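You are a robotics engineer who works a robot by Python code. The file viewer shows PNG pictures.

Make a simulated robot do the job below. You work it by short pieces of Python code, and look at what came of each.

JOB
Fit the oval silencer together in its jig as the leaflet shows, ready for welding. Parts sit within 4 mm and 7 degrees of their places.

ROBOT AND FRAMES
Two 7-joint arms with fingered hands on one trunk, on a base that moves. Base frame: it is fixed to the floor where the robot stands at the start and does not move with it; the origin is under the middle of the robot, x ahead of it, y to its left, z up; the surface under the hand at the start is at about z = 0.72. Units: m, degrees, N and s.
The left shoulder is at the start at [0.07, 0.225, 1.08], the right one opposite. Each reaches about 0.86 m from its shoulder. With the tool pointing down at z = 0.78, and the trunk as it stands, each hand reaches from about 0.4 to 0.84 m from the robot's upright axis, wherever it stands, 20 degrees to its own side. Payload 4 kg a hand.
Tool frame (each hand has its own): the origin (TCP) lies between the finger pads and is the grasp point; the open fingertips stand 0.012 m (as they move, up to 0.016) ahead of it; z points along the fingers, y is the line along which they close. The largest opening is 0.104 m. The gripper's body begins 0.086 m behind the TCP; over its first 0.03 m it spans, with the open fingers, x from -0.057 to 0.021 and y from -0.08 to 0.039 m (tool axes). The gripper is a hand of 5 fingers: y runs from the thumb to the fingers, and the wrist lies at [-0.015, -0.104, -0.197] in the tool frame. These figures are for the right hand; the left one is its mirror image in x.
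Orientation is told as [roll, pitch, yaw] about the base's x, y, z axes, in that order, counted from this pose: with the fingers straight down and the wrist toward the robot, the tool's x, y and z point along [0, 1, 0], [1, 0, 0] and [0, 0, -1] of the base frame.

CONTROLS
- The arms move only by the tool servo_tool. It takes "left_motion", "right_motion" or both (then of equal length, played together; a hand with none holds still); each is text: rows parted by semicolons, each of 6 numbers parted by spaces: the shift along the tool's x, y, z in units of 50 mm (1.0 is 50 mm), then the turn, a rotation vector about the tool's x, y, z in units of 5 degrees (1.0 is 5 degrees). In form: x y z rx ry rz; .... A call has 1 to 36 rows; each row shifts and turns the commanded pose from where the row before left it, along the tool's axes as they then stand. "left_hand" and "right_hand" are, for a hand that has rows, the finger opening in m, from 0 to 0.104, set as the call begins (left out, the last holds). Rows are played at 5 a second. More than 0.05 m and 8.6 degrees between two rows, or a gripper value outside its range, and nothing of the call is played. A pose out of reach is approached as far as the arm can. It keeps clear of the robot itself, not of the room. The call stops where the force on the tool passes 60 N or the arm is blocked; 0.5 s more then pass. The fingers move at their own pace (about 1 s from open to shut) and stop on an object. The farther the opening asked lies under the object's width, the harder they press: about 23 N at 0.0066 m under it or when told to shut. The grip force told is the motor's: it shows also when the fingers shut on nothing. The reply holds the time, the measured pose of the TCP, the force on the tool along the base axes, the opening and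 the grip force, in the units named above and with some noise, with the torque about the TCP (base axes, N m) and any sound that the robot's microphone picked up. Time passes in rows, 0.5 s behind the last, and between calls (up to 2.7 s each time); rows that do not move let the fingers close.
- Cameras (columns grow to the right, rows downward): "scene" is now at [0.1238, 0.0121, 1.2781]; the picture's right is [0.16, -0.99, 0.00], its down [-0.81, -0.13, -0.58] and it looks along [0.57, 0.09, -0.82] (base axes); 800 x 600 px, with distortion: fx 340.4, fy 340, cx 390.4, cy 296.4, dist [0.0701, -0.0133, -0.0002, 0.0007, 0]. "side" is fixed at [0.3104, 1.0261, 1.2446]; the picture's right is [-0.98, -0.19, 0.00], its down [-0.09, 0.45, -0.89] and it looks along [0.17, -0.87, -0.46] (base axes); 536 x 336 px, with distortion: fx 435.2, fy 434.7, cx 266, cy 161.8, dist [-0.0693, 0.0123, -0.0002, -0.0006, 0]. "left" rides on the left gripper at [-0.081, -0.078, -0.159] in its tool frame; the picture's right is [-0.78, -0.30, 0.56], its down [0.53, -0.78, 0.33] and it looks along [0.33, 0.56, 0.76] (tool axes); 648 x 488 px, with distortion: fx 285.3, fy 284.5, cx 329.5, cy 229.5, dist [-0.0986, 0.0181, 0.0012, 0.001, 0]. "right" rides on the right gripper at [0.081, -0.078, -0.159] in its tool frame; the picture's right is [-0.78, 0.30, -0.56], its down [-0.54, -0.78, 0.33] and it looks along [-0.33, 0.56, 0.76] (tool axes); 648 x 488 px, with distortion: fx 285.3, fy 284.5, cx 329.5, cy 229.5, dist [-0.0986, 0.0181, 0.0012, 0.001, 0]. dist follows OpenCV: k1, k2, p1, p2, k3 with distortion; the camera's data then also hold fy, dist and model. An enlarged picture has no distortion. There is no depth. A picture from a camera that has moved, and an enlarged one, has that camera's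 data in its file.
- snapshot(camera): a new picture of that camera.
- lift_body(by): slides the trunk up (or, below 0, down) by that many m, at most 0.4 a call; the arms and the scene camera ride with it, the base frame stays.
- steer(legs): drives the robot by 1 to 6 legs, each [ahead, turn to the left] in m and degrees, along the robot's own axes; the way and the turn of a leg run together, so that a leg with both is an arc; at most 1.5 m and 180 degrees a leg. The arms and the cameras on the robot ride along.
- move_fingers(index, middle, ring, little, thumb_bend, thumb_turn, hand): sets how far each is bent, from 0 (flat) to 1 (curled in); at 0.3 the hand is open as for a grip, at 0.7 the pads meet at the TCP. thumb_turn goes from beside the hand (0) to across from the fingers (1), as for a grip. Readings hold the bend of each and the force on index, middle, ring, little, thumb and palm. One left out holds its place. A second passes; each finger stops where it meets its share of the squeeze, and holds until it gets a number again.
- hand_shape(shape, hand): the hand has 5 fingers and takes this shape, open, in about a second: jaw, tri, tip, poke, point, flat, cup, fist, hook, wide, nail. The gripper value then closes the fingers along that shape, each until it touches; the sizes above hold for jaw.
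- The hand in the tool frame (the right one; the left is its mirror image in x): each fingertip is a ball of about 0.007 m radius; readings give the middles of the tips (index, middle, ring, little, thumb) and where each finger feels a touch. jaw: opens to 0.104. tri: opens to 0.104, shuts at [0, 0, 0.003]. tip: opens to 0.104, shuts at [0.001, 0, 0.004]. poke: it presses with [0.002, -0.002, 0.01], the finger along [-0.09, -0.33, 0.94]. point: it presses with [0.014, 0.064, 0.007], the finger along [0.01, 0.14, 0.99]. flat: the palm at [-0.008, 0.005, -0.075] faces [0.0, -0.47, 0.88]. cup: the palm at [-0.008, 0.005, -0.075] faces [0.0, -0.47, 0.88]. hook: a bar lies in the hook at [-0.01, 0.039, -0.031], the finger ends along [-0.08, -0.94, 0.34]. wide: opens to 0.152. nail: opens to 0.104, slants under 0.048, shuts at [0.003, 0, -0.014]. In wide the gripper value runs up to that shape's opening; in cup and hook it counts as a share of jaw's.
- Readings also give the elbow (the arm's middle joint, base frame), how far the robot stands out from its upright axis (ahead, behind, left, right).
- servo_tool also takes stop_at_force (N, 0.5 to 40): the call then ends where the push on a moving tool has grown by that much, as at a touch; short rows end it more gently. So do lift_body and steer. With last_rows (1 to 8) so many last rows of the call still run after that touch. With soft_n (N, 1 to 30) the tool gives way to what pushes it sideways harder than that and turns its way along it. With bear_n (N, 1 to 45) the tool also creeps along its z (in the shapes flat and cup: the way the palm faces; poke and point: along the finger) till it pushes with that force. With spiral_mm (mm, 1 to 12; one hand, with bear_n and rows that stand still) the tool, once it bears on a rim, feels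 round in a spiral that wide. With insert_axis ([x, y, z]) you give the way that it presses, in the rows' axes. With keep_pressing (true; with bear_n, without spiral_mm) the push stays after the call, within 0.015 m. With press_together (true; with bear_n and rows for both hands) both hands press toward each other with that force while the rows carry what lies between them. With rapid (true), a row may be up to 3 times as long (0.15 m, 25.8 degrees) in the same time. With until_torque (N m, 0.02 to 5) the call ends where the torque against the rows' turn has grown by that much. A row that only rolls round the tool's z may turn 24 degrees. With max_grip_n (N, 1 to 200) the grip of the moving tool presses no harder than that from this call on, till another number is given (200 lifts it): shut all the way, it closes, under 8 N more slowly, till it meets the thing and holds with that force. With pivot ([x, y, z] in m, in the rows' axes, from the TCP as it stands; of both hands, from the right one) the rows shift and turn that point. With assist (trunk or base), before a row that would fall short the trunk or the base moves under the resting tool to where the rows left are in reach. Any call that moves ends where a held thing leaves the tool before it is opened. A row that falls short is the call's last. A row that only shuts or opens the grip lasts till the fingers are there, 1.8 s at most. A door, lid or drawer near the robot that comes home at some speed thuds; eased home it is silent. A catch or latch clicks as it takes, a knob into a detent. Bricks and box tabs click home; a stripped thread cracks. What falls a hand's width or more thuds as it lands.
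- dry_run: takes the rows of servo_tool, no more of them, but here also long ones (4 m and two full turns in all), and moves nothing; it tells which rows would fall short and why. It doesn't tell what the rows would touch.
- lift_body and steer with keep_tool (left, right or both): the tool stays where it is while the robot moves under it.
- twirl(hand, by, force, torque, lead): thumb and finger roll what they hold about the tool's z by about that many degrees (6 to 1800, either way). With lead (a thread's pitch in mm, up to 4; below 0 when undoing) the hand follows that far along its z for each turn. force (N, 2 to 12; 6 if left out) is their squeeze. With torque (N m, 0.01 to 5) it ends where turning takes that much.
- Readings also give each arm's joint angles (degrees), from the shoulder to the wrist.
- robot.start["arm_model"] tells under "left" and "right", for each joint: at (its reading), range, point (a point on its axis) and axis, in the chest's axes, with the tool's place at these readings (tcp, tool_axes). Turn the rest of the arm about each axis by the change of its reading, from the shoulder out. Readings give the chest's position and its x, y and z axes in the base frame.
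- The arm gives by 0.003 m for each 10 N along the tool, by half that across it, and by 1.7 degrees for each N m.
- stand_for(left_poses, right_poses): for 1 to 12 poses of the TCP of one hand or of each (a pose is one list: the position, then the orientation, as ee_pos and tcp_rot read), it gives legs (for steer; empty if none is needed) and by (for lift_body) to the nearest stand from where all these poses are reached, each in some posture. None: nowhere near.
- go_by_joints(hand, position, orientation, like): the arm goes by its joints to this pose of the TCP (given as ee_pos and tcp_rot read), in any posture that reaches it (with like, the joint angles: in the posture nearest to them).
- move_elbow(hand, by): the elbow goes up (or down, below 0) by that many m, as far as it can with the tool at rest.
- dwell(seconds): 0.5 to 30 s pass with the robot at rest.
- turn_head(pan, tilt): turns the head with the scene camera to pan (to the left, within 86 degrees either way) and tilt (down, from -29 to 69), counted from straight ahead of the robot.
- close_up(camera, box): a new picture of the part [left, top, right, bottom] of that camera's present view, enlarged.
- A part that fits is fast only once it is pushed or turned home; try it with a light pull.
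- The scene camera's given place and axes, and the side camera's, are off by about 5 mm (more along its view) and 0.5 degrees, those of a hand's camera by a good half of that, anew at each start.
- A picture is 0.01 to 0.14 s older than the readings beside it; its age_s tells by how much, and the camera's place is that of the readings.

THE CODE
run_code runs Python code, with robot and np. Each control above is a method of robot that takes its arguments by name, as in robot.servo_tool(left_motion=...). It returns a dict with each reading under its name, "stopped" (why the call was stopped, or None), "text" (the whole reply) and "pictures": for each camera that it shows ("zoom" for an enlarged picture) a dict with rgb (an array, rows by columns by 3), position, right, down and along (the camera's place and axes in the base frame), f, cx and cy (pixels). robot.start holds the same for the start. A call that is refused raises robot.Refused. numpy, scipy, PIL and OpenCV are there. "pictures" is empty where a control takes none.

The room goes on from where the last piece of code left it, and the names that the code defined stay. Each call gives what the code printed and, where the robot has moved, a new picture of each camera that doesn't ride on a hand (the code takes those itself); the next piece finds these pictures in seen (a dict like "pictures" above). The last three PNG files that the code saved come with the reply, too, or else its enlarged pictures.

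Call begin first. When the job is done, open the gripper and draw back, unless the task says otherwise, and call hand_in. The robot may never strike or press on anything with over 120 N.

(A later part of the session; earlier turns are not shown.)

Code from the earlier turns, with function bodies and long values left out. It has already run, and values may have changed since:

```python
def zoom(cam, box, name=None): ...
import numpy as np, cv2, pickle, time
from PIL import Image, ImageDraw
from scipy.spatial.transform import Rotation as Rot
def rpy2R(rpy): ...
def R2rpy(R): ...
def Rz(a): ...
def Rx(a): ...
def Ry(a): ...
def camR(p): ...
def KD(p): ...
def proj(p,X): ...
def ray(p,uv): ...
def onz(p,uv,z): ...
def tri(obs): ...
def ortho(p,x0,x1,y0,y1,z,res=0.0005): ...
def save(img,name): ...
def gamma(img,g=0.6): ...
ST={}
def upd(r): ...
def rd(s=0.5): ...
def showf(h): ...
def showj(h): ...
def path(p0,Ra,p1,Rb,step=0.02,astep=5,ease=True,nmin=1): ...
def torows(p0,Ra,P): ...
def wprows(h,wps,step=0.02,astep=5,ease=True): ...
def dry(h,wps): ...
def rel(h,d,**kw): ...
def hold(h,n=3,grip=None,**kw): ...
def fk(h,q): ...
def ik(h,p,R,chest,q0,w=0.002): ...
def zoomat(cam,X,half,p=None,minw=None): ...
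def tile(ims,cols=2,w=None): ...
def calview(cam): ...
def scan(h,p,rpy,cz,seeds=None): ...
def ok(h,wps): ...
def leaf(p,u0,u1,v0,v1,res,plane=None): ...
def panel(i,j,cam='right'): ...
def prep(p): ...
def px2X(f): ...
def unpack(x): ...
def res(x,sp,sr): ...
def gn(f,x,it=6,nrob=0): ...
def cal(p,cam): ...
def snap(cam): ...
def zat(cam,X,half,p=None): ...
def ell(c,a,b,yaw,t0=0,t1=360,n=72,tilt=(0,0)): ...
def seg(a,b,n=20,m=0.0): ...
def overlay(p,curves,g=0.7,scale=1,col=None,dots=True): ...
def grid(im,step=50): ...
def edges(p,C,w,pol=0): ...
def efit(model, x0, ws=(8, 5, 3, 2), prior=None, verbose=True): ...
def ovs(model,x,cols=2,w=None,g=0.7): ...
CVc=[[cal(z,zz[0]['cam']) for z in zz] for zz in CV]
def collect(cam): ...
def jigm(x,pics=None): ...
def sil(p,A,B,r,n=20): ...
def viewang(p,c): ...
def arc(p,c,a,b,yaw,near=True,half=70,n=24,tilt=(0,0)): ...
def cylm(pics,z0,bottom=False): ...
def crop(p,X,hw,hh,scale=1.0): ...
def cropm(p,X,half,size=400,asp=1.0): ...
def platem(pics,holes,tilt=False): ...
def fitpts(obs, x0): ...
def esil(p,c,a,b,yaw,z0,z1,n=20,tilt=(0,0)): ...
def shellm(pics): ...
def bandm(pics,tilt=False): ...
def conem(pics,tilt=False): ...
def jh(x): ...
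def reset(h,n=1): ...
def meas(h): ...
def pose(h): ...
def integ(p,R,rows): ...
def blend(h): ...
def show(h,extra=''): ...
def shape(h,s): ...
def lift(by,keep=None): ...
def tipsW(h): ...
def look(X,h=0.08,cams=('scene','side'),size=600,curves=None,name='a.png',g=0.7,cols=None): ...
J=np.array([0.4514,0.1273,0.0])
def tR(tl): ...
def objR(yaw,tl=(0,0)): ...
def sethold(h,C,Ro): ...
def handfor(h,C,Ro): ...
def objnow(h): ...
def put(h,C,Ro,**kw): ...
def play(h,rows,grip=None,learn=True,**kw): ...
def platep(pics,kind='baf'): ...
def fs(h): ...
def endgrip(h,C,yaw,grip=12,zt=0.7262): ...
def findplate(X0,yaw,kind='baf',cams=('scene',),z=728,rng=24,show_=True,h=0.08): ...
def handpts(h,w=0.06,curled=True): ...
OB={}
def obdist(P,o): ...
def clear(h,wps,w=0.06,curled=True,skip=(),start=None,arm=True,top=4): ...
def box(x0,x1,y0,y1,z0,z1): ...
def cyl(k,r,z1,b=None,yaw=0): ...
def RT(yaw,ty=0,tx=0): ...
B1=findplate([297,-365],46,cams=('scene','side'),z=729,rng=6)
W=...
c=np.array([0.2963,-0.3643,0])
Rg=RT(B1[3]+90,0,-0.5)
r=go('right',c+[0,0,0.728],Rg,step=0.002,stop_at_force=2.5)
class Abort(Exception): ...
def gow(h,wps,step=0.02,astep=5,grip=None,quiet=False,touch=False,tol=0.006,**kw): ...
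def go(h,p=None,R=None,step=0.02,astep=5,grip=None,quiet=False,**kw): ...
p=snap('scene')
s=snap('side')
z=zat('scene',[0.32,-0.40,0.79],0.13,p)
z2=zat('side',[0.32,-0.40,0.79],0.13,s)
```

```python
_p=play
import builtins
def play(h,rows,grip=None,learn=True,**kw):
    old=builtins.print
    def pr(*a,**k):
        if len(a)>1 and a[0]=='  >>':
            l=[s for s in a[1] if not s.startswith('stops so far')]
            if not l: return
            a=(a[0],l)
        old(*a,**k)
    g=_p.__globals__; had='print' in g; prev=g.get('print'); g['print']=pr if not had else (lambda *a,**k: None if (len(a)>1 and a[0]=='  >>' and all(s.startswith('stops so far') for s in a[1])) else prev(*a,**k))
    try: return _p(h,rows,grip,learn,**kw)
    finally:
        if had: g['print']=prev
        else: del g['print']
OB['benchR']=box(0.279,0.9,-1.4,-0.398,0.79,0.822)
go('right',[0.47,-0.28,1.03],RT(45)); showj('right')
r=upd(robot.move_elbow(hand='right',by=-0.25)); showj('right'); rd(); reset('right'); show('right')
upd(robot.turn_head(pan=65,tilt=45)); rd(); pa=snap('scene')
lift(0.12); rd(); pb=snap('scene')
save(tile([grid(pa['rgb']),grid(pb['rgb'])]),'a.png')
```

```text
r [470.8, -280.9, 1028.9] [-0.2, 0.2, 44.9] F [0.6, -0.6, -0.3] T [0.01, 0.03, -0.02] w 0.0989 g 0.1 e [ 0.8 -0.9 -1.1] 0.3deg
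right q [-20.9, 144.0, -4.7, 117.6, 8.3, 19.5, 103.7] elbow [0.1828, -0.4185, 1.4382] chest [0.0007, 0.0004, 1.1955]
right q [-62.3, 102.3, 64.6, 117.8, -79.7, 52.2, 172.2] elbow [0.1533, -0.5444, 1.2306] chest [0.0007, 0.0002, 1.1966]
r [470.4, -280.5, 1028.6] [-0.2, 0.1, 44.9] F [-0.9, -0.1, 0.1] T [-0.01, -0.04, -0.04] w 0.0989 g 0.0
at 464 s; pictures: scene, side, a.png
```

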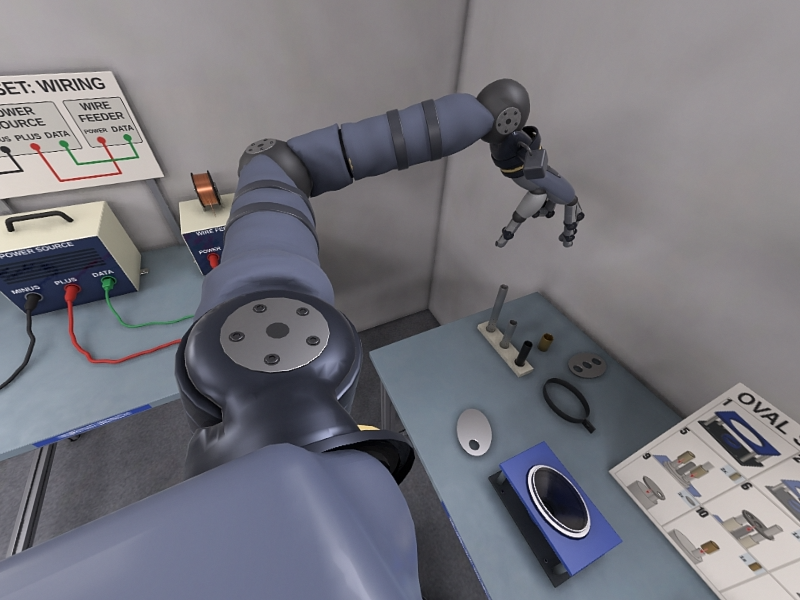

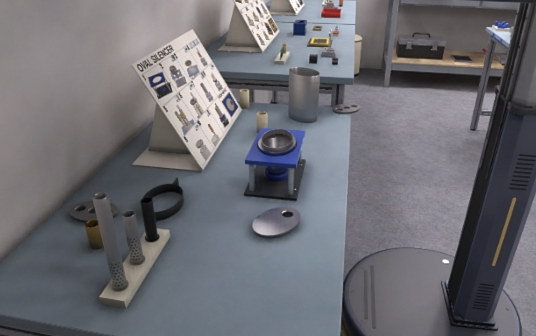

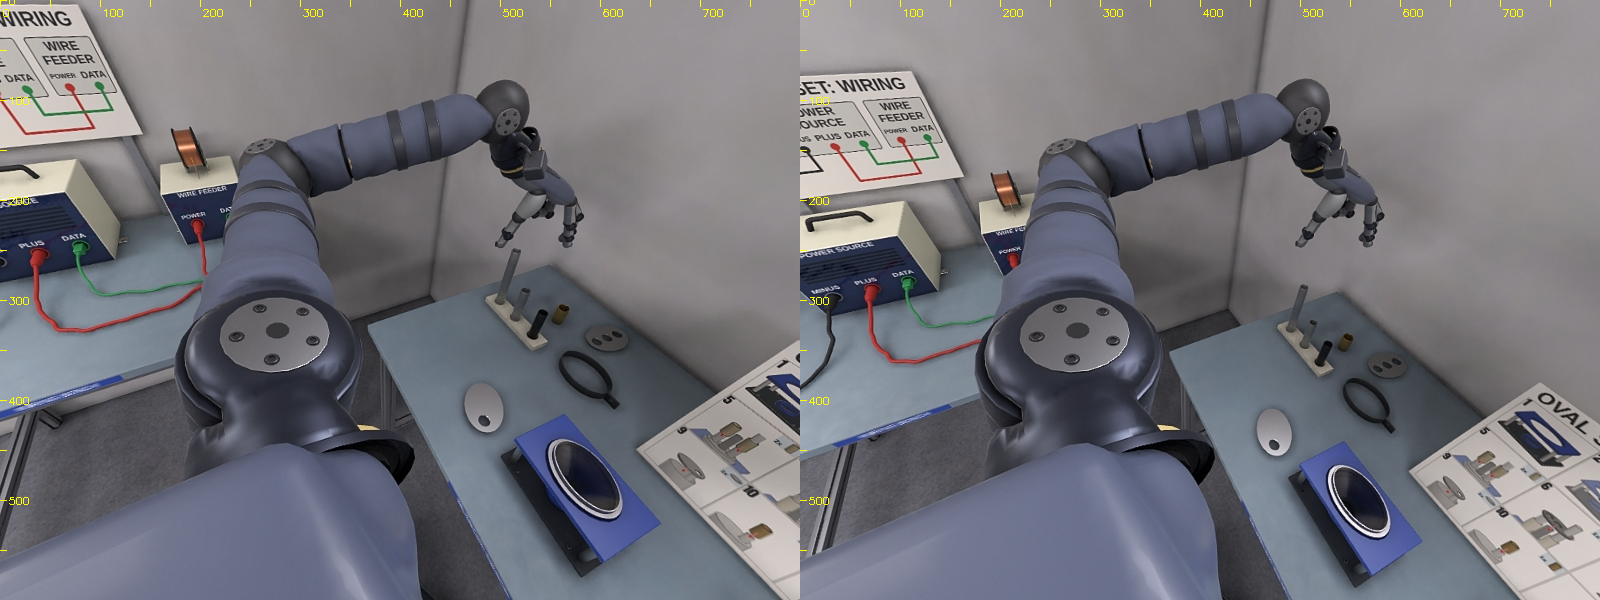

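```python
for n,a,b in [('label',(122,377),(148,404)),('feeder top',(160,166),(179,203)),('spool',(182,128),(201,171)),('power top',(86,166),(106,204))]:
    print(n,tri([(pa,a),(pb,b)]))
zb=tri([(pa,(122,377)),(pb,(148,404))])[0][2]
print(onz(p,[(63,380),(0,360)],zb))
upd(robot.turn_head(pan=16,tilt=54))
show('right'); tp=[0.47,-0.22,1.15]
q,e,m=ik('right',np.array(tp),RT(45),np.array(ST['chest position']),np.array([70,60,-70,115,70,-65,0.])); print(q,e,m)
r=upd(robot.go_by_joints(hand='right',position=tp,orientation=[0,0,45],like=[float(x) for x in q])); rd(); show('right'); showj('right'); reset('right'); print(r['stopped'])
```

```text
label (array([-0.2639,  0.706 ,  0.7365]), [array([-0.3,  0.2]), array([ 0.3, -0.2])])
feeder top (array([-0.1024,  1.2643,  0.9527]), [array([ 0.3, -0.1]), array([-0.3,  0.1])])
spool (array([-0.0041,  1.2202,  1.0589]), [array([ 0.6, -0.1]), array([-0.5,  0.1])])
power top (array([-0.2992,  1.358 ,  0.9427]), [array([-2.5,  0.3]), array([ 2.2, -0.4])])
[[0.2145 0.7026 0.7365]
 [0.217  0.8492 0.7365]]
r [469.5, -281.6, 1150.0] [-0.2, 0.1, 44.9] F [0.5, 1.3, -0.1] T [-0.01, 0.04, -0.02] w 0.0989 g 0.1 
[ 73.9714  69.6264 -65.555  121.6624  86.2659 -64.0726   6.4231] 3.7562877064876384e-05 22.33757804801884
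r [470.7, -221.9, 1150.0] [-0.1, 0.0, 44.8] F [0.0, -0.8, -1.0] T [-0.01, -0.01, 0.01] w 0.0989 g 0.0 
right q [-38.8, 118.0, 37.7, 121.3, 104.6, -38.3, 2.9] elbow [0.1886, -0.5105, 1.422] chest [-0.0001, -0.0004, 1.3006]
None
at 471 s; pictures: scene, side
```

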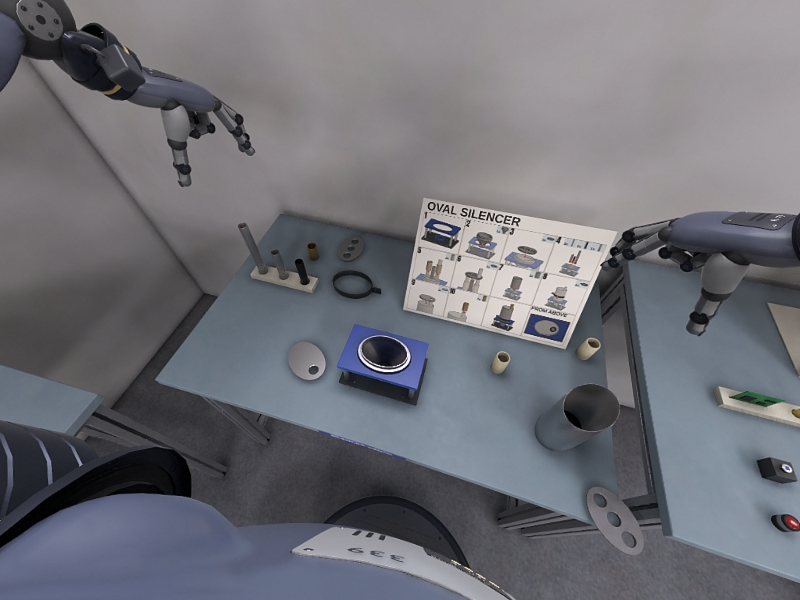

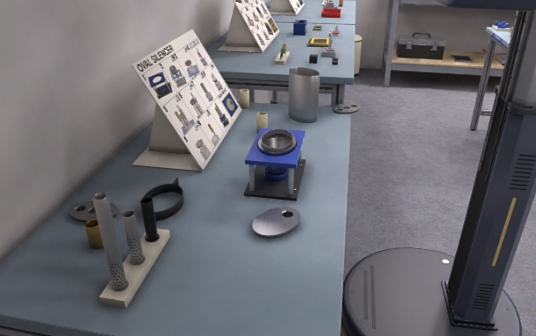

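```python
OB['benchL']=box(-1,0.218,0.699,1.4,0.70,0.742)
tp=[0.55,-0.15,1.15]
q,e,m=ik('right',np.array(tp),RT(20),np.array(ST['chest position']),np.array([70,45,-70,105,60,-75,40.])); print(q,e,m, fk('right',q)[2][3]+ST['chest position'])
r=upd(robot.go_by_joints(hand='right',position=tp,orientation=[0,0,20],like=[float(x) for x in q])); rd(); show('right'); showj('right'); reset('right'); print(r['stopped'], r['text'].split('\n')[0])
```

```text
[ 89.9597  49.5066 -81.458  112.1017  67.5532 -70.8874  45.4456] 2.018921502309177e-05 31.898305570918282 [ 0.2991 -0.4637  1.3034]
r [550.1, -150.0, 1148.8] [0.0, 0.2, 20.0] F [-0.3, 0.0, 0.3] T [0.01, 0.01, -0.01] w 0.0989 g 0.0 
right q [89.3, 49.5, -80.9, 112.1, 67.4, -71.1, 45.1] elbow [0.301, -0.4631, 1.3036] chest [-0.0, -0.0002, 1.3026]
None clock: 476.2
at 477 s; pictures: scene, side
```

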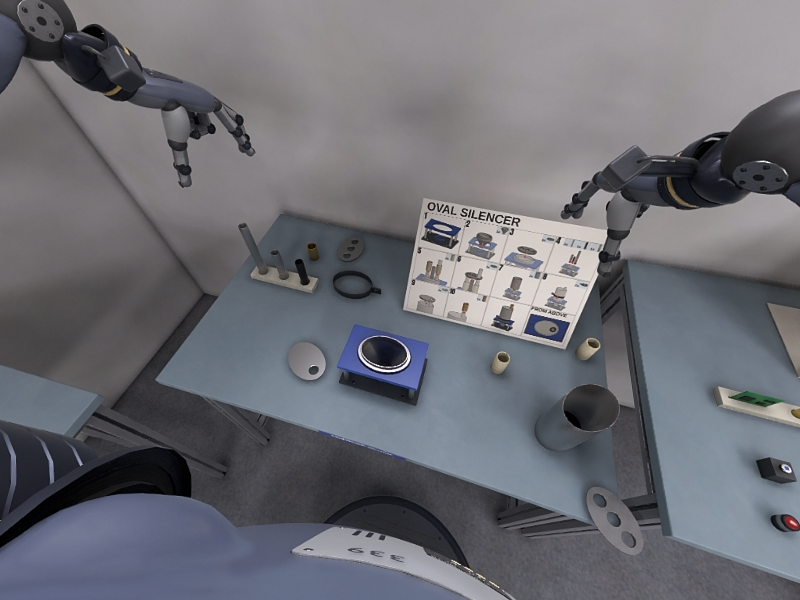

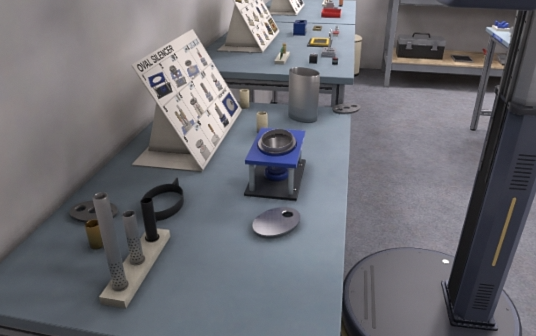

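```python
B1=findplate(B1[:2],B1[3],cams=('scene','side'),z=729,rng=3,show_=False)
c=np.array([0.2963,-0.3643,0]); zd=0.7337
OB['cap']=cyl('cap',0.056,0.731,0.04,-124.8)
DR=[([0.40,-0.28,0.98],RT(43,-15)),([0.30,-0.35,0.92],RT(43,-15)),(c+[0,0,0.80],RT(42,-15)),(c+[0,0,zd],None),([0.305,-0.345,zd],RT(50,-15)),([0.305,-0.31,zd],RT(72,-17)),([0.308,-0.18,zd],RT(85,-17)),([0.32,-0.1,zd],RT(90,-15)),([0.32,0.17,zd],RT(90,-15)),([0.32,0.17,0.85],None)]
print(ok('right',DR)); clear('right',DR,w=0.045,top=6)
c2=np.array([0.297,0.62,0])
DL=[([0.40,0.3,0.98],RT(-90,15)),([0.32,0.17,0.85],RT(-90,15)),([0.32,0.17,zd],None),([0.32,0.5,zd],None),(c2+[0,0,zd],RT(-45,10)),(c2+[0,0,0.82],None),(c2+[0,0,0.82],RT(45)),(c2+[0,0,0.728],None),(c2+[0,0,0.9],None),(J+[0,0,0.9],RT(0)),(J+[0,0,0.835],None)]
print(RT(-90,15)[:,2],ok('left',DL)); clear('left',DL,w=0.08,top=6)
```

```text
fit [ 296.05 -363.9   729.69   41.98    0.      0.  ] | sc 64/72 0.29, sc 20/28 0.17, sc 20/28 0.11, sc 18/28 0.25, si 52/72 0.13, si 13/28 0.63, si 17/28 0.54, si 13/28 0.46
True
clear: benchR -4mm(hand@39/91), table 16mm(hand@49/91), jig 21mm(hand@71/91), shell 25mm(hand@51/91), cone 46mm(hand@77/91), cap 77mm(hand@82/91)
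[ 0.2588  0.     -0.9659] True
clear: cone 15mm(hand@156/157), table 16mm(hand@40/157), jig 21mm(hand@38/157), cap 36mm(hand@51/157), benchL 49mm(hand@72/157), leaf 160mm(hand@156/157)
at 477 s; pictures: scene, side, 760_zoom.png, 762_zoom.png
```

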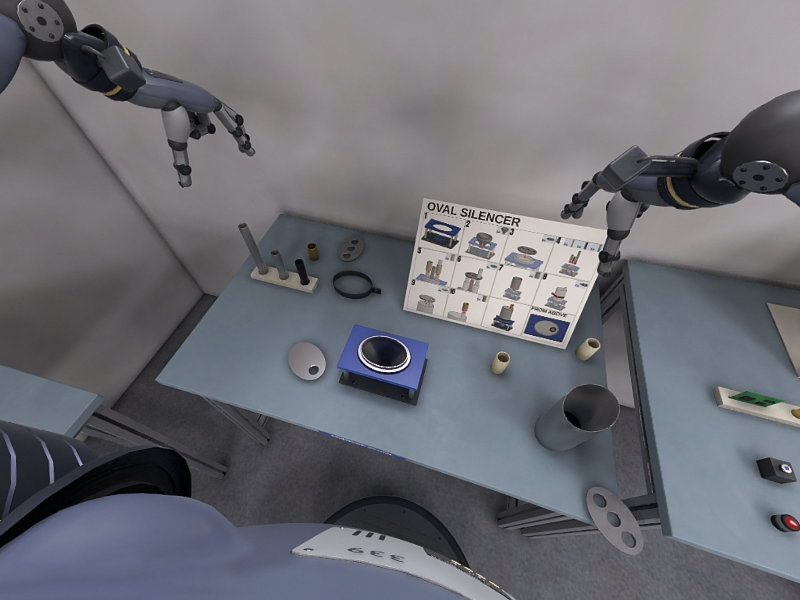

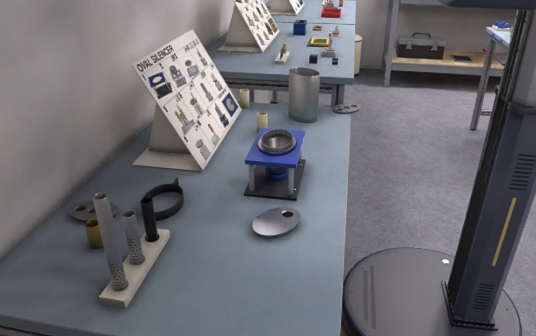

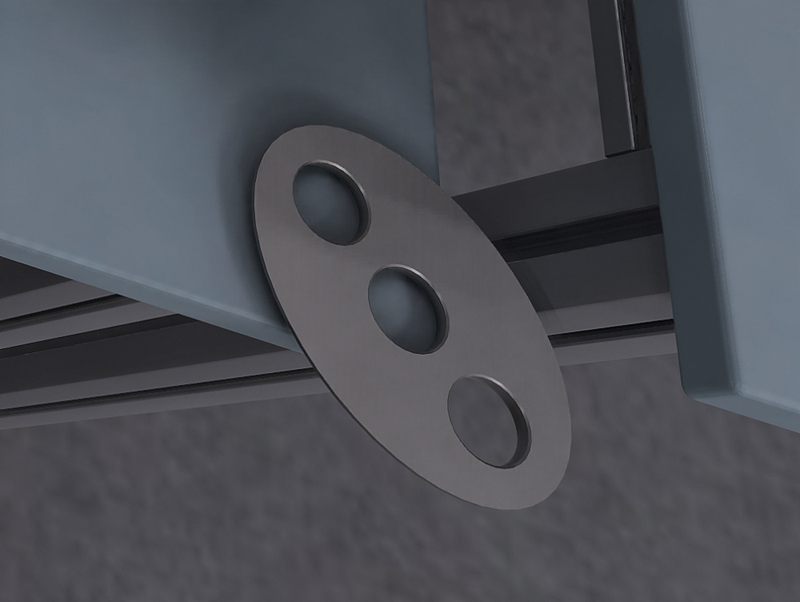

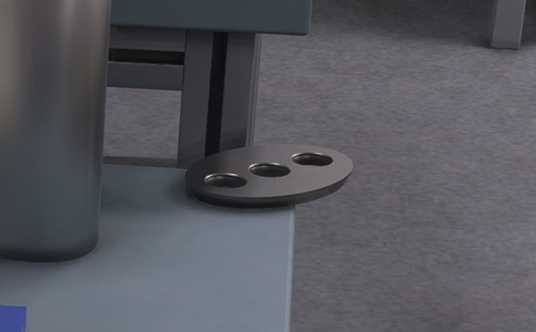

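```python
def holepose(C,yaw,ty,z):
    R=RT(yaw,ty); p=np.array([C[0],C[1],0.])-R[:,2]*0.004; p[2]=z; return p,R
zd=0.7338
DR=[([0.40,-0.28,0.98],RT(43,-25)),([0.30,-0.35,0.90],RT(43,-32)),holepose(c,42,-32,0.80),holepose(c,42,-32,zd),holepose([0.31,-0.34],46,-30,zd),holepose([0.308,-0.30],72,-25,zd),holepose([0.31,-0.18],85,-22,zd),holepose([0.318,-0.1],90,-20,zd),holepose([0.318,0.17],90,-20,zd),([0.318,0.17,0.85],None)]
g=ok('right',DR); d=clear('right',DR,w=0.045,top=5,skip=('table',)); clear('right',DR,w=0.045,top=1)
if g and d>0.012:
    shape('right','tip'); hold('right',4,grip=0.046)
    gow('right',DR[:2]); showj('right')
    go('right',*holepose(c,42,-32,0.84),step=0.01,stop_at_force=5); go('right',*holepose(c,42,-32,0.78),step=0.01,stop_at_force=5); go('right',*holepose(c,42,-32,0.748),step=0.006,stop_at_force=3)
    ps=look(c+[0,0,0.74],0.07,('scene','side','right'),size=500)
```

```text
clear: benchR 8mm(hand@38/89), jig 28mm(hand@82/89), shell 29mm(hand@49/89), cone 52mm(hand@76/89), cap 82mm(hand@80/89)
clear: benchR 8mm(hand@38/89)
at 477 s; pictures: scene, side
```

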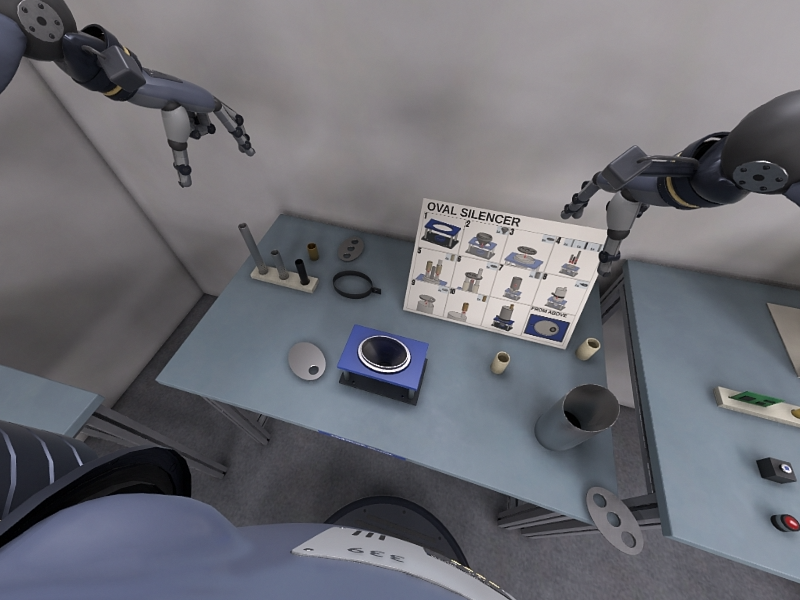

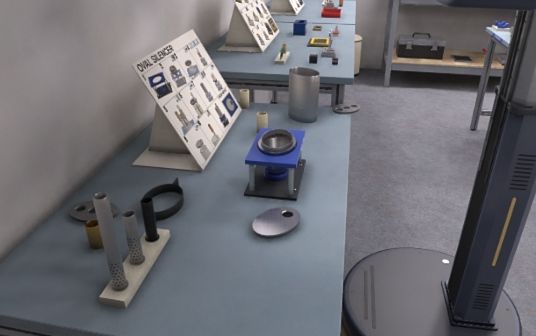

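```python
shape('right','tip'); hold('right',4,grip=0.046)
gow('right',DR[:2]); showj('right')
go('right',*holepose(c,42,-32,0.84),step=0.01,stop_at_force=4); go('right',*holepose(c,42,-32,0.78),step=0.01,stop_at_force=4); go('right',*holepose(c,42,-32,0.748),step=0.006,stop_at_force=3)
ps=look(c+[0,0,0.75],0.08,('scene','side','right'),size=560,curves=[tipsW('right')[[0,4]],ell(c+[0,0,0.7285],0.032,0.0001,42,n=3)]); print(tipsW('right')[[0,4]]-c)
```

```text
r [301.6, -349.3, 900.7] [-32.2, -0.1, 43.2] F [0.0, 0.2, 0.3] T [-0.02, 0.0, -0.03] w 0.0469 g 0.1 e [1.6 0.7 0.7] 0.3deg
right q [41.8, 90.7, -110.5, 134.7, -38.6, -44.1, 65.0] elbow [0.075, -0.5558, 1.294] chest [-0.0013, 0.0006, 1.3098]
r [295.2, -361.6, 839.3] [-32.1, -0.2, 41.6] F [0.3, 0.6, -0.8] T [0.02, -0.05, 0.0] w 0.0469 g 0.0 e [ 0.3  1.1 -0.7] 0.5deg
r [294.2, -363.2, 779.8] [-32.2, -0.2, 41.8] F [0.3, 0.6, 0.3] T [0.0, 0.01, -0.01] w 0.0469 g 0.1 e [-0.7 -0.5 -0.2] 0.3deg
r [295.5, -362.3, 748.4] [-32.1, -0.1, 41.7] F [0.2, 0.5, 0.0] T [0.01, 0.0, -0.01] w 0.0469 g 0.0 e [0.6 0.4 0.4] 0.3deg
[[ 0.0221  0.0205  0.7447]
 [-0.0238 -0.02    0.7448]]
at 493 s; pictures: scene, side, a.png
```

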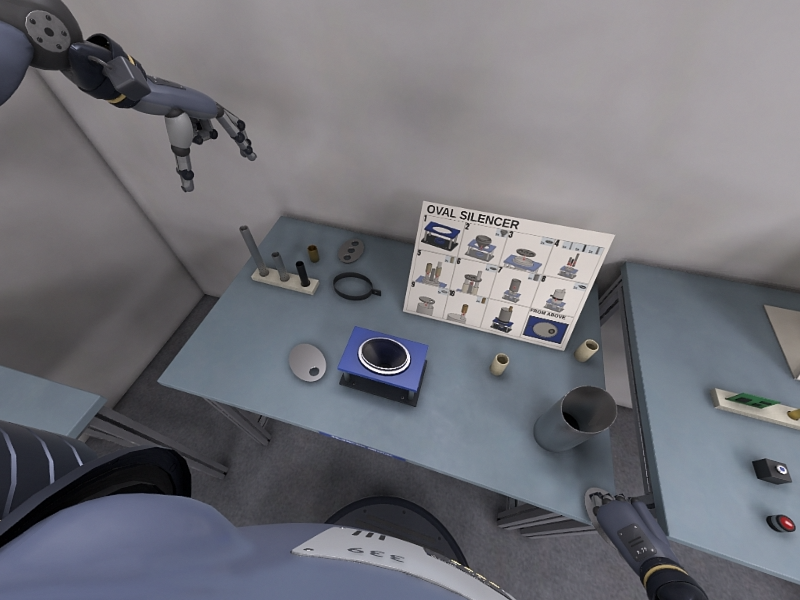

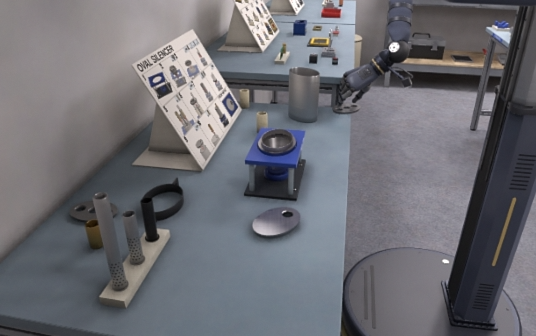

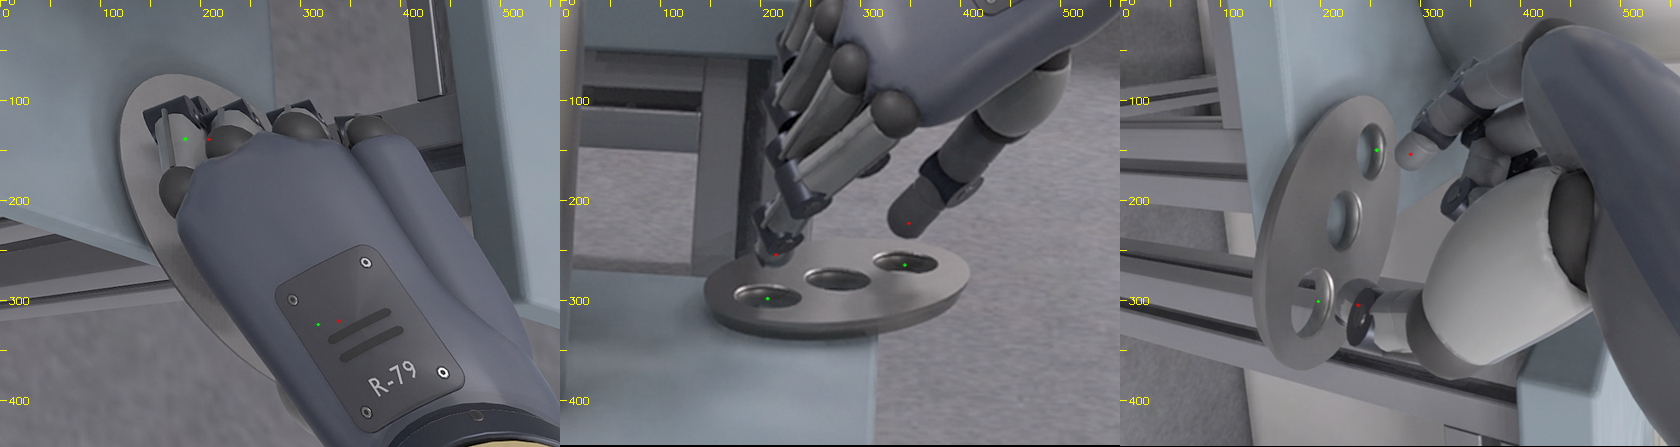

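```python
zd=0.7335
r=go('right',*holepose(c,42,-32,zd),step=0.0015,stop_at_force=2.5,touch=True); fs('right')
if pose('right')[0][2]<0.7355:
    for a in [([0.31,-0.34],46,-30),([0.308,-0.30],72,-25),([0.31,-0.18],85,-22),([0.318,-0.1],90,-20)]:
        go('right',*holepose(*a,zd+0.0003),step=0.005,astep=1.5,stop_at_force=5)
    x=findplate([318,-102],90,cams=('side','right'),rng=9)
```

```text
r [294.5, -363.1, 733.1] [-31.8, 0.0, 42.1] F [-0.5, -0.6, -0.7] T [-0.02, 0.02, -0.03] w 0.0469 g 0.0 e [-0.4 -0.4 -0.4] 0.2deg
   z733.1 F [-0.02, 0.03, 0.03] w 0.0469 ff [0.0, 0.0, 0.1] tips [[0.4, 30.0, 3.7], [-9.0, -4.2, -47.2], [0.8, -31.2, 3.3]] touch [None, None, [0.5, -62.7, 8.0]]
r [307.9, -339.2, 734.6] [-30.0, 0.0, 46.1] F [-0.1, -0.5, 0.3] T [0.03, -0.03, 0.01] w 0.0426 g 0.1 e [-0.7 -0.6  0.8] 0.1deg
r [305.9, -298.5, 733.8] [-25.0, -0.1, 72.0] F [-0.3, -1.0, -0.3] T [0.02, -0.02, 0.01] w 0.0461 g 0.1 e [-0.5  1.   0. ] 0.1deg
r [307.5, -179.0, 733.5] [-21.9, 0.0, 84.7] F [-0.1, -0.4, 0.7] T [0.0, 0.0, 0.01] w 0.0457 g 0.0 e [-1.   0.9 -0.3] 0.3deg
r [316.0, -99.6, 734.4] [-20.2, -0.2, 89.8] F [-0.3, -0.7, 1.6] T [-0.06, 0.01, 0.02] w 0.0433 g 0.1 e [-0.6  0.4  0.6] 0.3deg
fit [ 317.69 -102.85  728.7    88.32    0.      0.  ] | si 22/72 0.59, si 7/28 0.14, si 12/28 0.23, si 9/28 0.72, ri 41/72 0.20, ri 13/28 0.22, ri 11/28 0.25, ri 13/28 0.52
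at 512 s; pictures: scene, side, a.png
```

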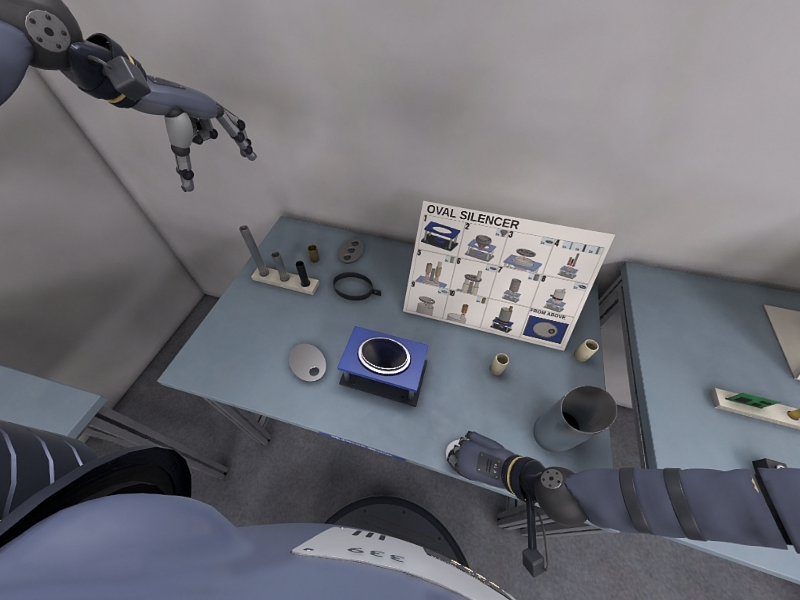

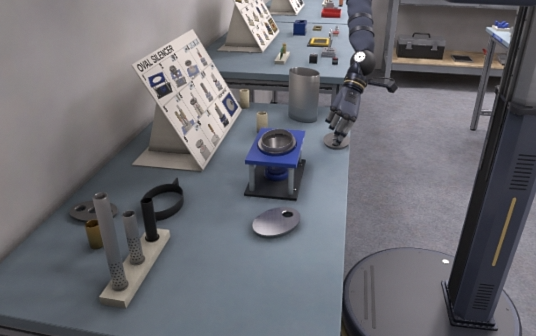

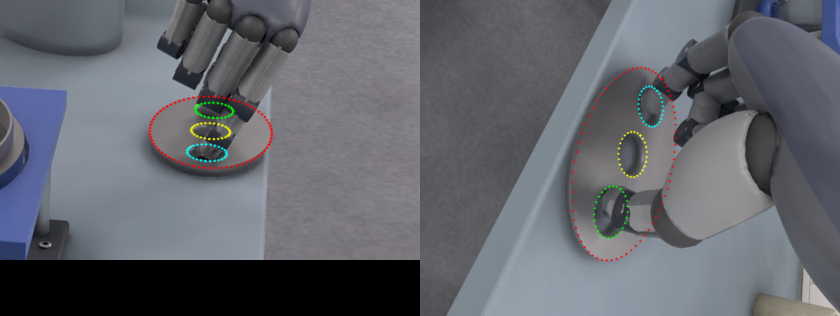

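```python
go('right',*holepose([0.32,0.04],90,-20,zd+0.0005),step=0.005,stop_at_force=5); go('right',*holepose([0.32,0.17],90,-20,zd+0.0005),step=0.005,stop_at_force=5); showj('right')
rel('right',[0,-0.002,0],quiet=True); rel('right',[0,0,0.02],step=0.004,quiet=True)
W=[(pose('right')[0]+[0,0,0.07],None),([0.36,0.0,0.92],RT(70,-10)),([0.5,-0.2,1.05],RT(30))]
if ok('right',W) and clear('right',W)>0.015: gow('right',W); showj('right')
B1=findplate([320,167],90,cams=('scene','side'),rng=6)
c=np.r_[B1[:2]/1000,0]; y0=B1[3]-180
DL=[([0.40,0.3,0.98],RT(-70,15)),holepose(c,y0,18,0.85),holepose(c,y0,18,zd),holepose([0.32,0.5],-90,15,zd),holepose(c2,-45,10,zd),(c2+[0,0,0.82],None),(c2+[0,0,0.82],RT(45)),(c2+[0,0,0.728],None),(c2+[0,0,0.9],None),(J+[0,0,0.9],RT(0)),(J+[0,0,0.835],None)]
print(ok('left',DL)); clear('left',DL,w=0.08,top=6)
```

```text
r [320.1, 41.9, 734.8] [-20.1, -0.2, 89.7] F [0.3, -0.7, 1.3] T [-0.05, -0.03, 0.01] w 0.0451 g 0.0 e [1.5 1.9 0.8] 0.4deg
r [321.7, 171.0, 736.5] [-20.1, -0.2, 89.7] F [0.2, -0.7, 0.0] T [0.0, -0.01, 0.0] w 0.045 g 0.0 e [3.1 1.  2.5] 0.4deg
right q [47.7, -1.4, -118.4, 78.6, 4.5, -35.2, 35.7] elbow [0.3085, -0.1976, 1.0843] chest [0.0004, -0.0005, 1.3106]
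clear: jig 26mm(hand@0/39), table 36mm(hand@0/39), cone 52mm(hand@0/39), cap 85mm(hand@0/39)
r [500.0, -199.1, 1049.2] [0.0, 0.2, 29.8] F [-0.6, 0.4, 0.1] T [0.02, 0.0, 0.0] w 0.0456 g 0.2 e [ 0.   0.9 -0.8] 0.3deg
right q [88.1, 63.1, -100.4, 119.9, 61.5, -48.5, 37.5] elbow [0.237, -0.5059, 1.3036] chest [-0.0009, 0.0006, 1.3134]
fit [320.69 165.22 728.86  91.1   -0.     0.  ] | sc 70/72 0.11, sc 22/28 0.05, sc 21/28 0.06, sc 21/28 0.15, si 47/72 0.38, si 10/28 1.04, si 11/28 0.40, si 10/28 0.48
True
clear: table 15mm(hand@40/158), cone 15mm(hand@157/158), jig 23mm(hand@46/158), cap 38mm(hand@51/158), benchL 49mm(hand@73/158), leaf 160mm(hand@157/158)
at 534 s; pictures: scene, side, a.png
```

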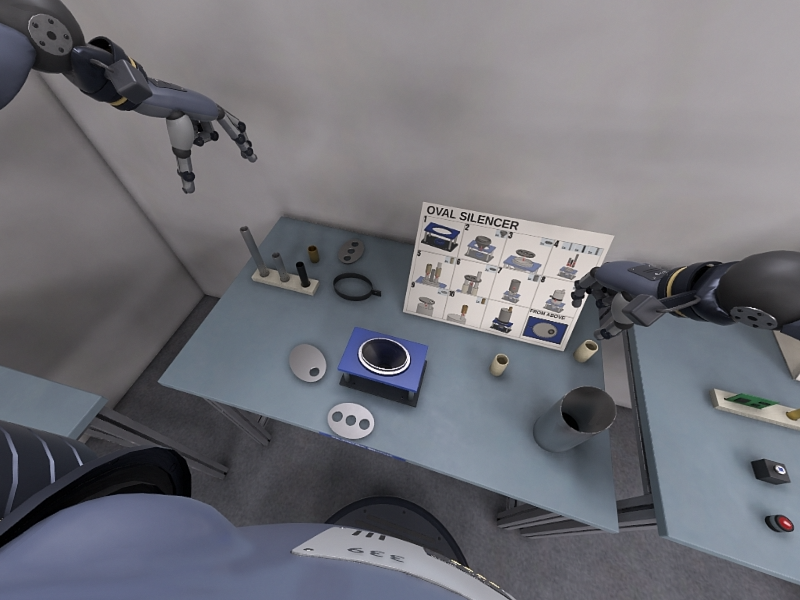

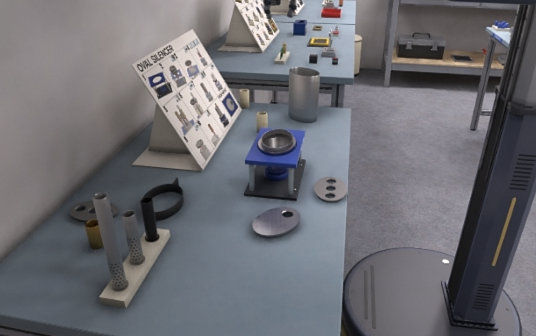

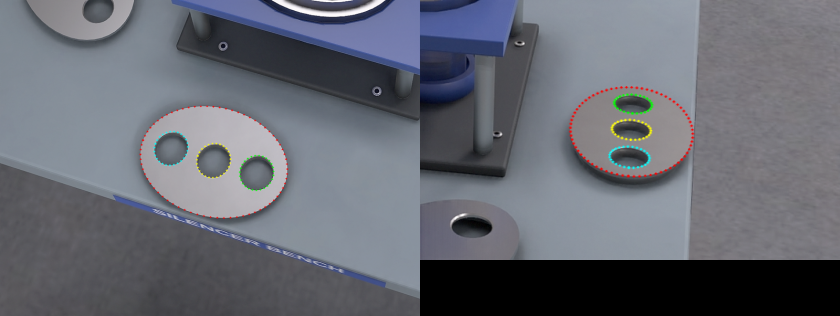

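```python
shape('left','tip'); hold('left',4,grip=0.046,max_grip_n=5)
gow('left',DL[:2]); showj('left')
go('left',*holepose(c,y0,18,0.78),step=0.012,stop_at_force=4); go('left',*holepose(c,y0,18,0.745),step=0.008,stop_at_force=4)
go('left',*holepose(c,y0,18,0.730),step=0.001,stop_at_force=2.5,touch=True); fs('left'); zt=pose('left')[0][2]; print(zt)
if zt<0.735:
    zd=zt+0.0013; rel('left',[0,0,0.0013],quiet=True)
    for a in [([0.32,0.33],-90,18),([0.32,0.5],-90,15),([0.31,0.59],-50,10)]:
        go('left',*holepose(*a,zd),step=0.005,astep=1.5,stop_at_force=5)
    showj('left')
    x=findplate([311,587],-52,cams=('scene','side','left'),rng=9)
```

```text
l [319.7, 167.0, 850.5] [18.0, 0.0, -88.7] F [0.3, -0.1, -0.1] T [0.05, -0.05, -0.01] w 0.0454 g 0.1 e [0.2 1.8 0.5] 0.2deg
left q [46.0, 66.1, -100.5, 123.9, 31.7, -22.0, -14.3] elbow [0.175, 0.5171, 1.1993] chest [-0.0009, -0.0007, 1.3097]
l [319.9, 165.4, 779.7] [18.1, 0.1, -89.3] F [-0.5, 0.4, -0.1] T [0.01, 0.01, 0.01] w 0.0454 g 0.0 e [ 0.4  0.2 -0.3] 0.4deg
l [319.9, 164.2, 744.8] [18.1, 0.1, -89.3] F [0.2, -0.5, -0.8] T [0.01, -0.01, -0.01] w 0.0454 g 0.0 e [ 0.4 -1.  -0.2] 0.4deg
STOPPED stopped in row 17 (left hand): the force on the tool changed by as much as was asked; the 
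l [319.1, 163.5, 732.5] [18.2, -0.2, -88.8] F [0.3, -0.2, 1.1] T [-0.04, -0.02, -0.03] w 0.0458 g 0.0 e [-0.4 -1.7  2.5] 0.3deg
   z732.5 F [-0.02, 0.06, 0.04] w 0.0458 ff [0.8, 0.0, 0.1] tips [[0.0, 30.2, 3.9], [8.6, -4.0, -46.7], [-0.6, -31.4, 2.7]] touch [[-3.4, 32.1, 12.2], None, None]
0.732524659775456
l [318.1, 330.5, 733.9] [18.1, -0.3, -89.8] F [-1.1, -0.9, 0.8] T [0.01, 0.03, 0.0] w 0.0464 g 0.0 e [-0.7  0.5  0.1] 0.4deg
l [318.5, 500.6, 733.6] [15.0, -0.2, -89.9] F [-0.3, -0.5, 0.1] T [-0.01, -0.01, 0.04] w 0.0466 g 0.0 e [-0.5  0.6 -0.2] 0.2deg
l [309.0, 590.5, 732.9] [9.8, -0.2, -50.2] F [0.5, -1.0, 0.3] T [-0.01, -0.01, 0.01] w 0.0442 g 0.1 e [-0.5  0.9 -0.9] 0.3deg
left q [37.6, 69.5, -116.2, 50.0, 30.1, 45.9, 22.3] elbow [0.1441, 0.5285, 1.2009] chest [-0.0011, -0.0008, 1.3096]
fit [307.61 586.35 727.82 -48.92   0.    -0.  ] | sc 16/72 0.63, sc 13/28 0.43, sc 8/28 0.86, sc 7/28 0.69, si 9/72 0.25, si 0/28 -1.00, si 8/28 0.18, si 4/28 0.73, le 34/72 0.24, le 12/28 0.32, le 16/28 0.26, le 19/28 0.27
at 574 s; pictures: scene, side, a.png
```

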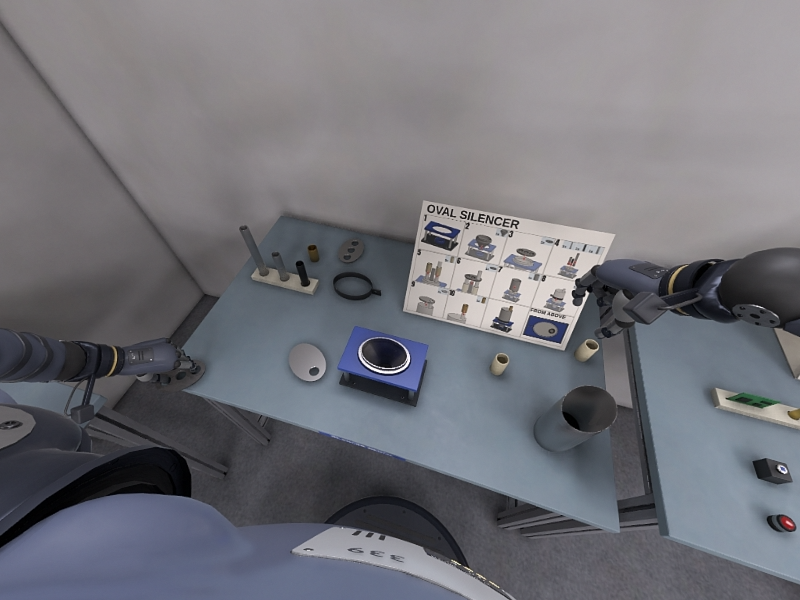

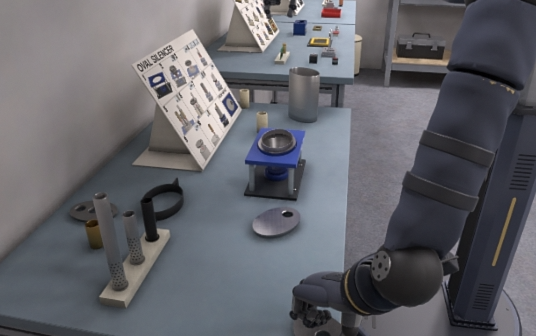

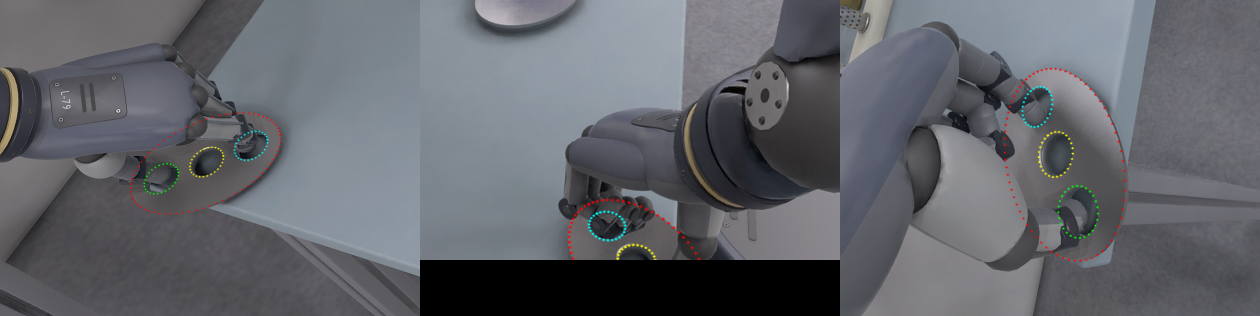

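```python
go('left',*holepose([0.2975,0.6235],-45,10,zd),step=0.003,astep=1,stop_at_force=5)
rel('left',[0.001,-0.002,0],quiet=True); rel('left',[0,0,0.02],step=0.003,quiet=True)
W=[(pose('left')[0]+[0,0,0.06],None),([0.33,0.6,0.88],RT(0)),([0.33,0.6,0.88],RT(45))]
if ok('left',W) and clear('left',W)>0.015: gow('left',W); showj('left')
B1=findplate([297,620],-45,cams=('scene',),rng=6)
z=zat('scene',[0.29,0.62,0.72],0.09); zl=zat('left',[0.29,0.62,0.72],0.09)
save(tile([np.array(Image.open('a.png')),grid(gamma(ortho(z,0.24,0.37,0.555,0.685,0.72,0.0004))),grid(gamma(ortho(zl,0.24,0.37,0.555,0.685,0.72,0.0004)))],3),'a.png')
```

```text
l [295.9, 622.2, 732.5] [9.9, -0.3, -45.1] F [-0.4, -0.1, -0.3] T [0.01, 0.02, -0.01] w 0.047 g 0.0 e [-1.1 -0.8 -1.3] 0.3deg
clear: table 37mm(hand@0/24), benchL 64mm(hand@0/24), cap 217mm(hand@0/24), long 238mm(hand@14/24)
l [329.0, 601.6, 879.3] [0.0, 0.2, 45.4] F [-0.4, 0.1, -0.5] T [-0.01, 0.0, 0.0] w 0.047 g 0.2 e [-1.   1.6 -0.7] 0.4deg
left q [81.7, 97.1, -131.2, 102.0, 17.3, -34.5, 104.8] elbow [0.0421, 0.5553, 1.3121] chest [0.0007, -0.0001, 1.321]
fit [296.68 619.84 728.   -44.08   0.    -0.  ] | sc 57/72 0.05, sc 17/28 0.18, sc 13/28 0.41, sc 12/28 0.39
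at 586 s; pictures: scene, side, a.png
```

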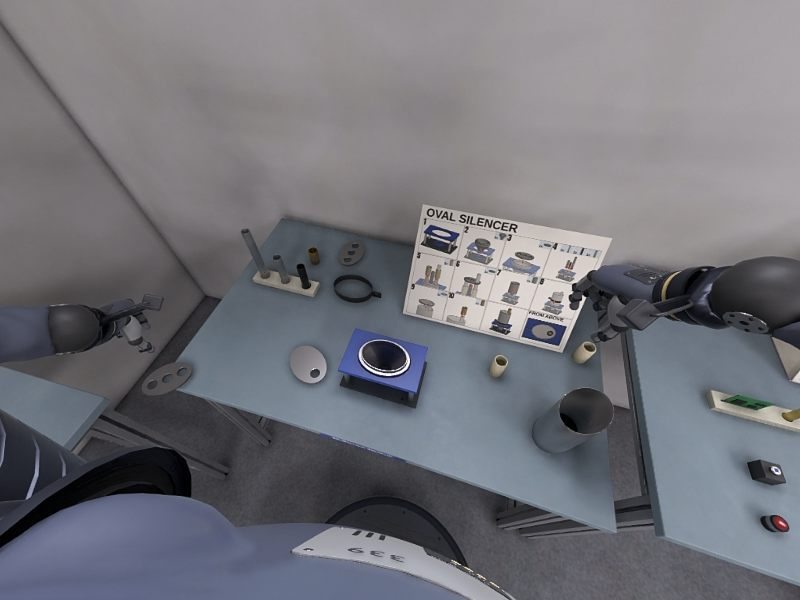

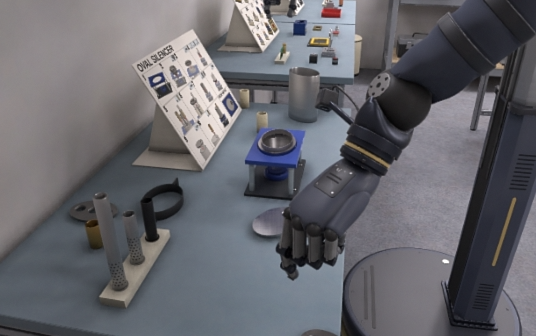

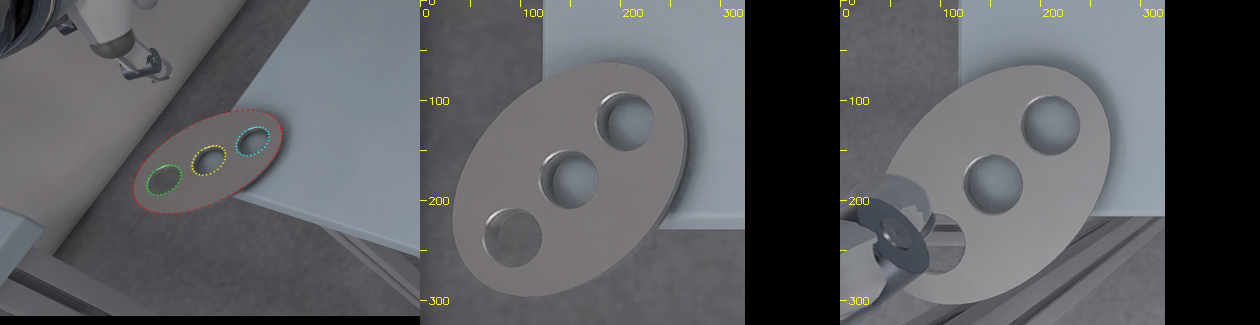

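```python
def cornergrip(B,grip=10,zg=0.728):
    c=np.r_[B[:2]/1000,0]; Rg=RT(B[3]+90,0,-0.5)
    W=[(c+[0,0,0.82],Rg),(c+[0,0,zg],None)]
    assert ok('left',W) and clear('left',W,w=0.095,skip=('table',))>0.02
    shape('left','tri'); hold('left',3,grip=0.095)
    go('left',c+[0,0,0.82],Rg,step=0.012); go('left',c+[0,0,0.78],Rg,step=0.01,stop_at_force=4); go('left',c+[0,0,0.748],Rg,step=0.008,stop_at_force=4)
    go('left',c+[0,0,zg],Rg,step=0.002,stop_at_force=2.5)
    hold('left',4,grip=0.082); hold('left',8,grip=0.06,max_grip_n=grip); rd(); fs('left')
    rel('left',[0,0,0.004],step=0.001,learn=False); rd(1.0); fs('left')
    return c,Rg
c,Rg=cornergrip(B1)
ps=look(c+[0,0,0.735],0.07,('scene','left'),size=500)
```

```text
clear: benchL 57mm(hand@12/13), cap 215mm(cam@12/13), long 253mm(hand@0/13), jig 271mm(cam@12/13)
l [296.6, 621.0, 819.4] [0.1, -0.5, 46.2] F [0.9, 0.2, -0.1] T [-0.01, -0.03, -0.02] w 0.0958 g 0.1 e [-0.1  1.2 -0.6] 0.3deg
l [295.6, 620.8, 778.8] [0.0, -0.4, 46.1] F [0.1, -0.2, 0.1] T [0.02, -0.03, -0.02] w 0.0958 g 0.0 e [-1.1  1.  -1.2] 0.2deg
l [295.5, 619.8, 748.3] [0.1, -0.4, 46.3] F [-0.2, 0.4, -0.6] T [0.02, 0.02, -0.02] w 0.0958 g 0.1 e [-1.2 -0.   0.3] 0.4deg
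l [296.5, 620.5, 728.1] [0.1, -0.4, 46.3] F [-0.5, -0.6, -0.1] T [0.03, 0.0, 0.01] w 0.0958 g 0.0 e [-0.2  0.7  0.1] 0.4deg
   z727.4 F [-0.01, -0.1, 0.21] w 0.0678 ff [5.2, 4.2, 9.5] tips [[-9.7, 39.4, 3.6], [9.5, 39.1, 4.2], [0.3, -43.3, 3.1]] touch [[-9.2, 36.5, -1.6], [8.9, 34.1, 1.8], [-0.4, -38.3, 1.6]]
l [296.7, 620.9, 730.6] [0.1, -0.4, 46.3] F [0.2, -0.8, -1.0] T [0.02, -0.03, -0.02] w 0.0678 g 10.9 e [ 0.   1.  -1.4] 0.4deg
   z730.6 F [0.1, 0.08, -1.16] w 0.0678 ff [5.2, 4.3, 9.5] tips [[-9.7, 39.4, 3.6], [9.5, 39.1, 4.2], [0.3, -43.3, 3.1]] touch [[-9.6, 36.1, -1.1], [7.9, 34.6, 1.8], [0.6, -38.6, 1.1]]
at 604 s; pictures: scene, side, a.png
```

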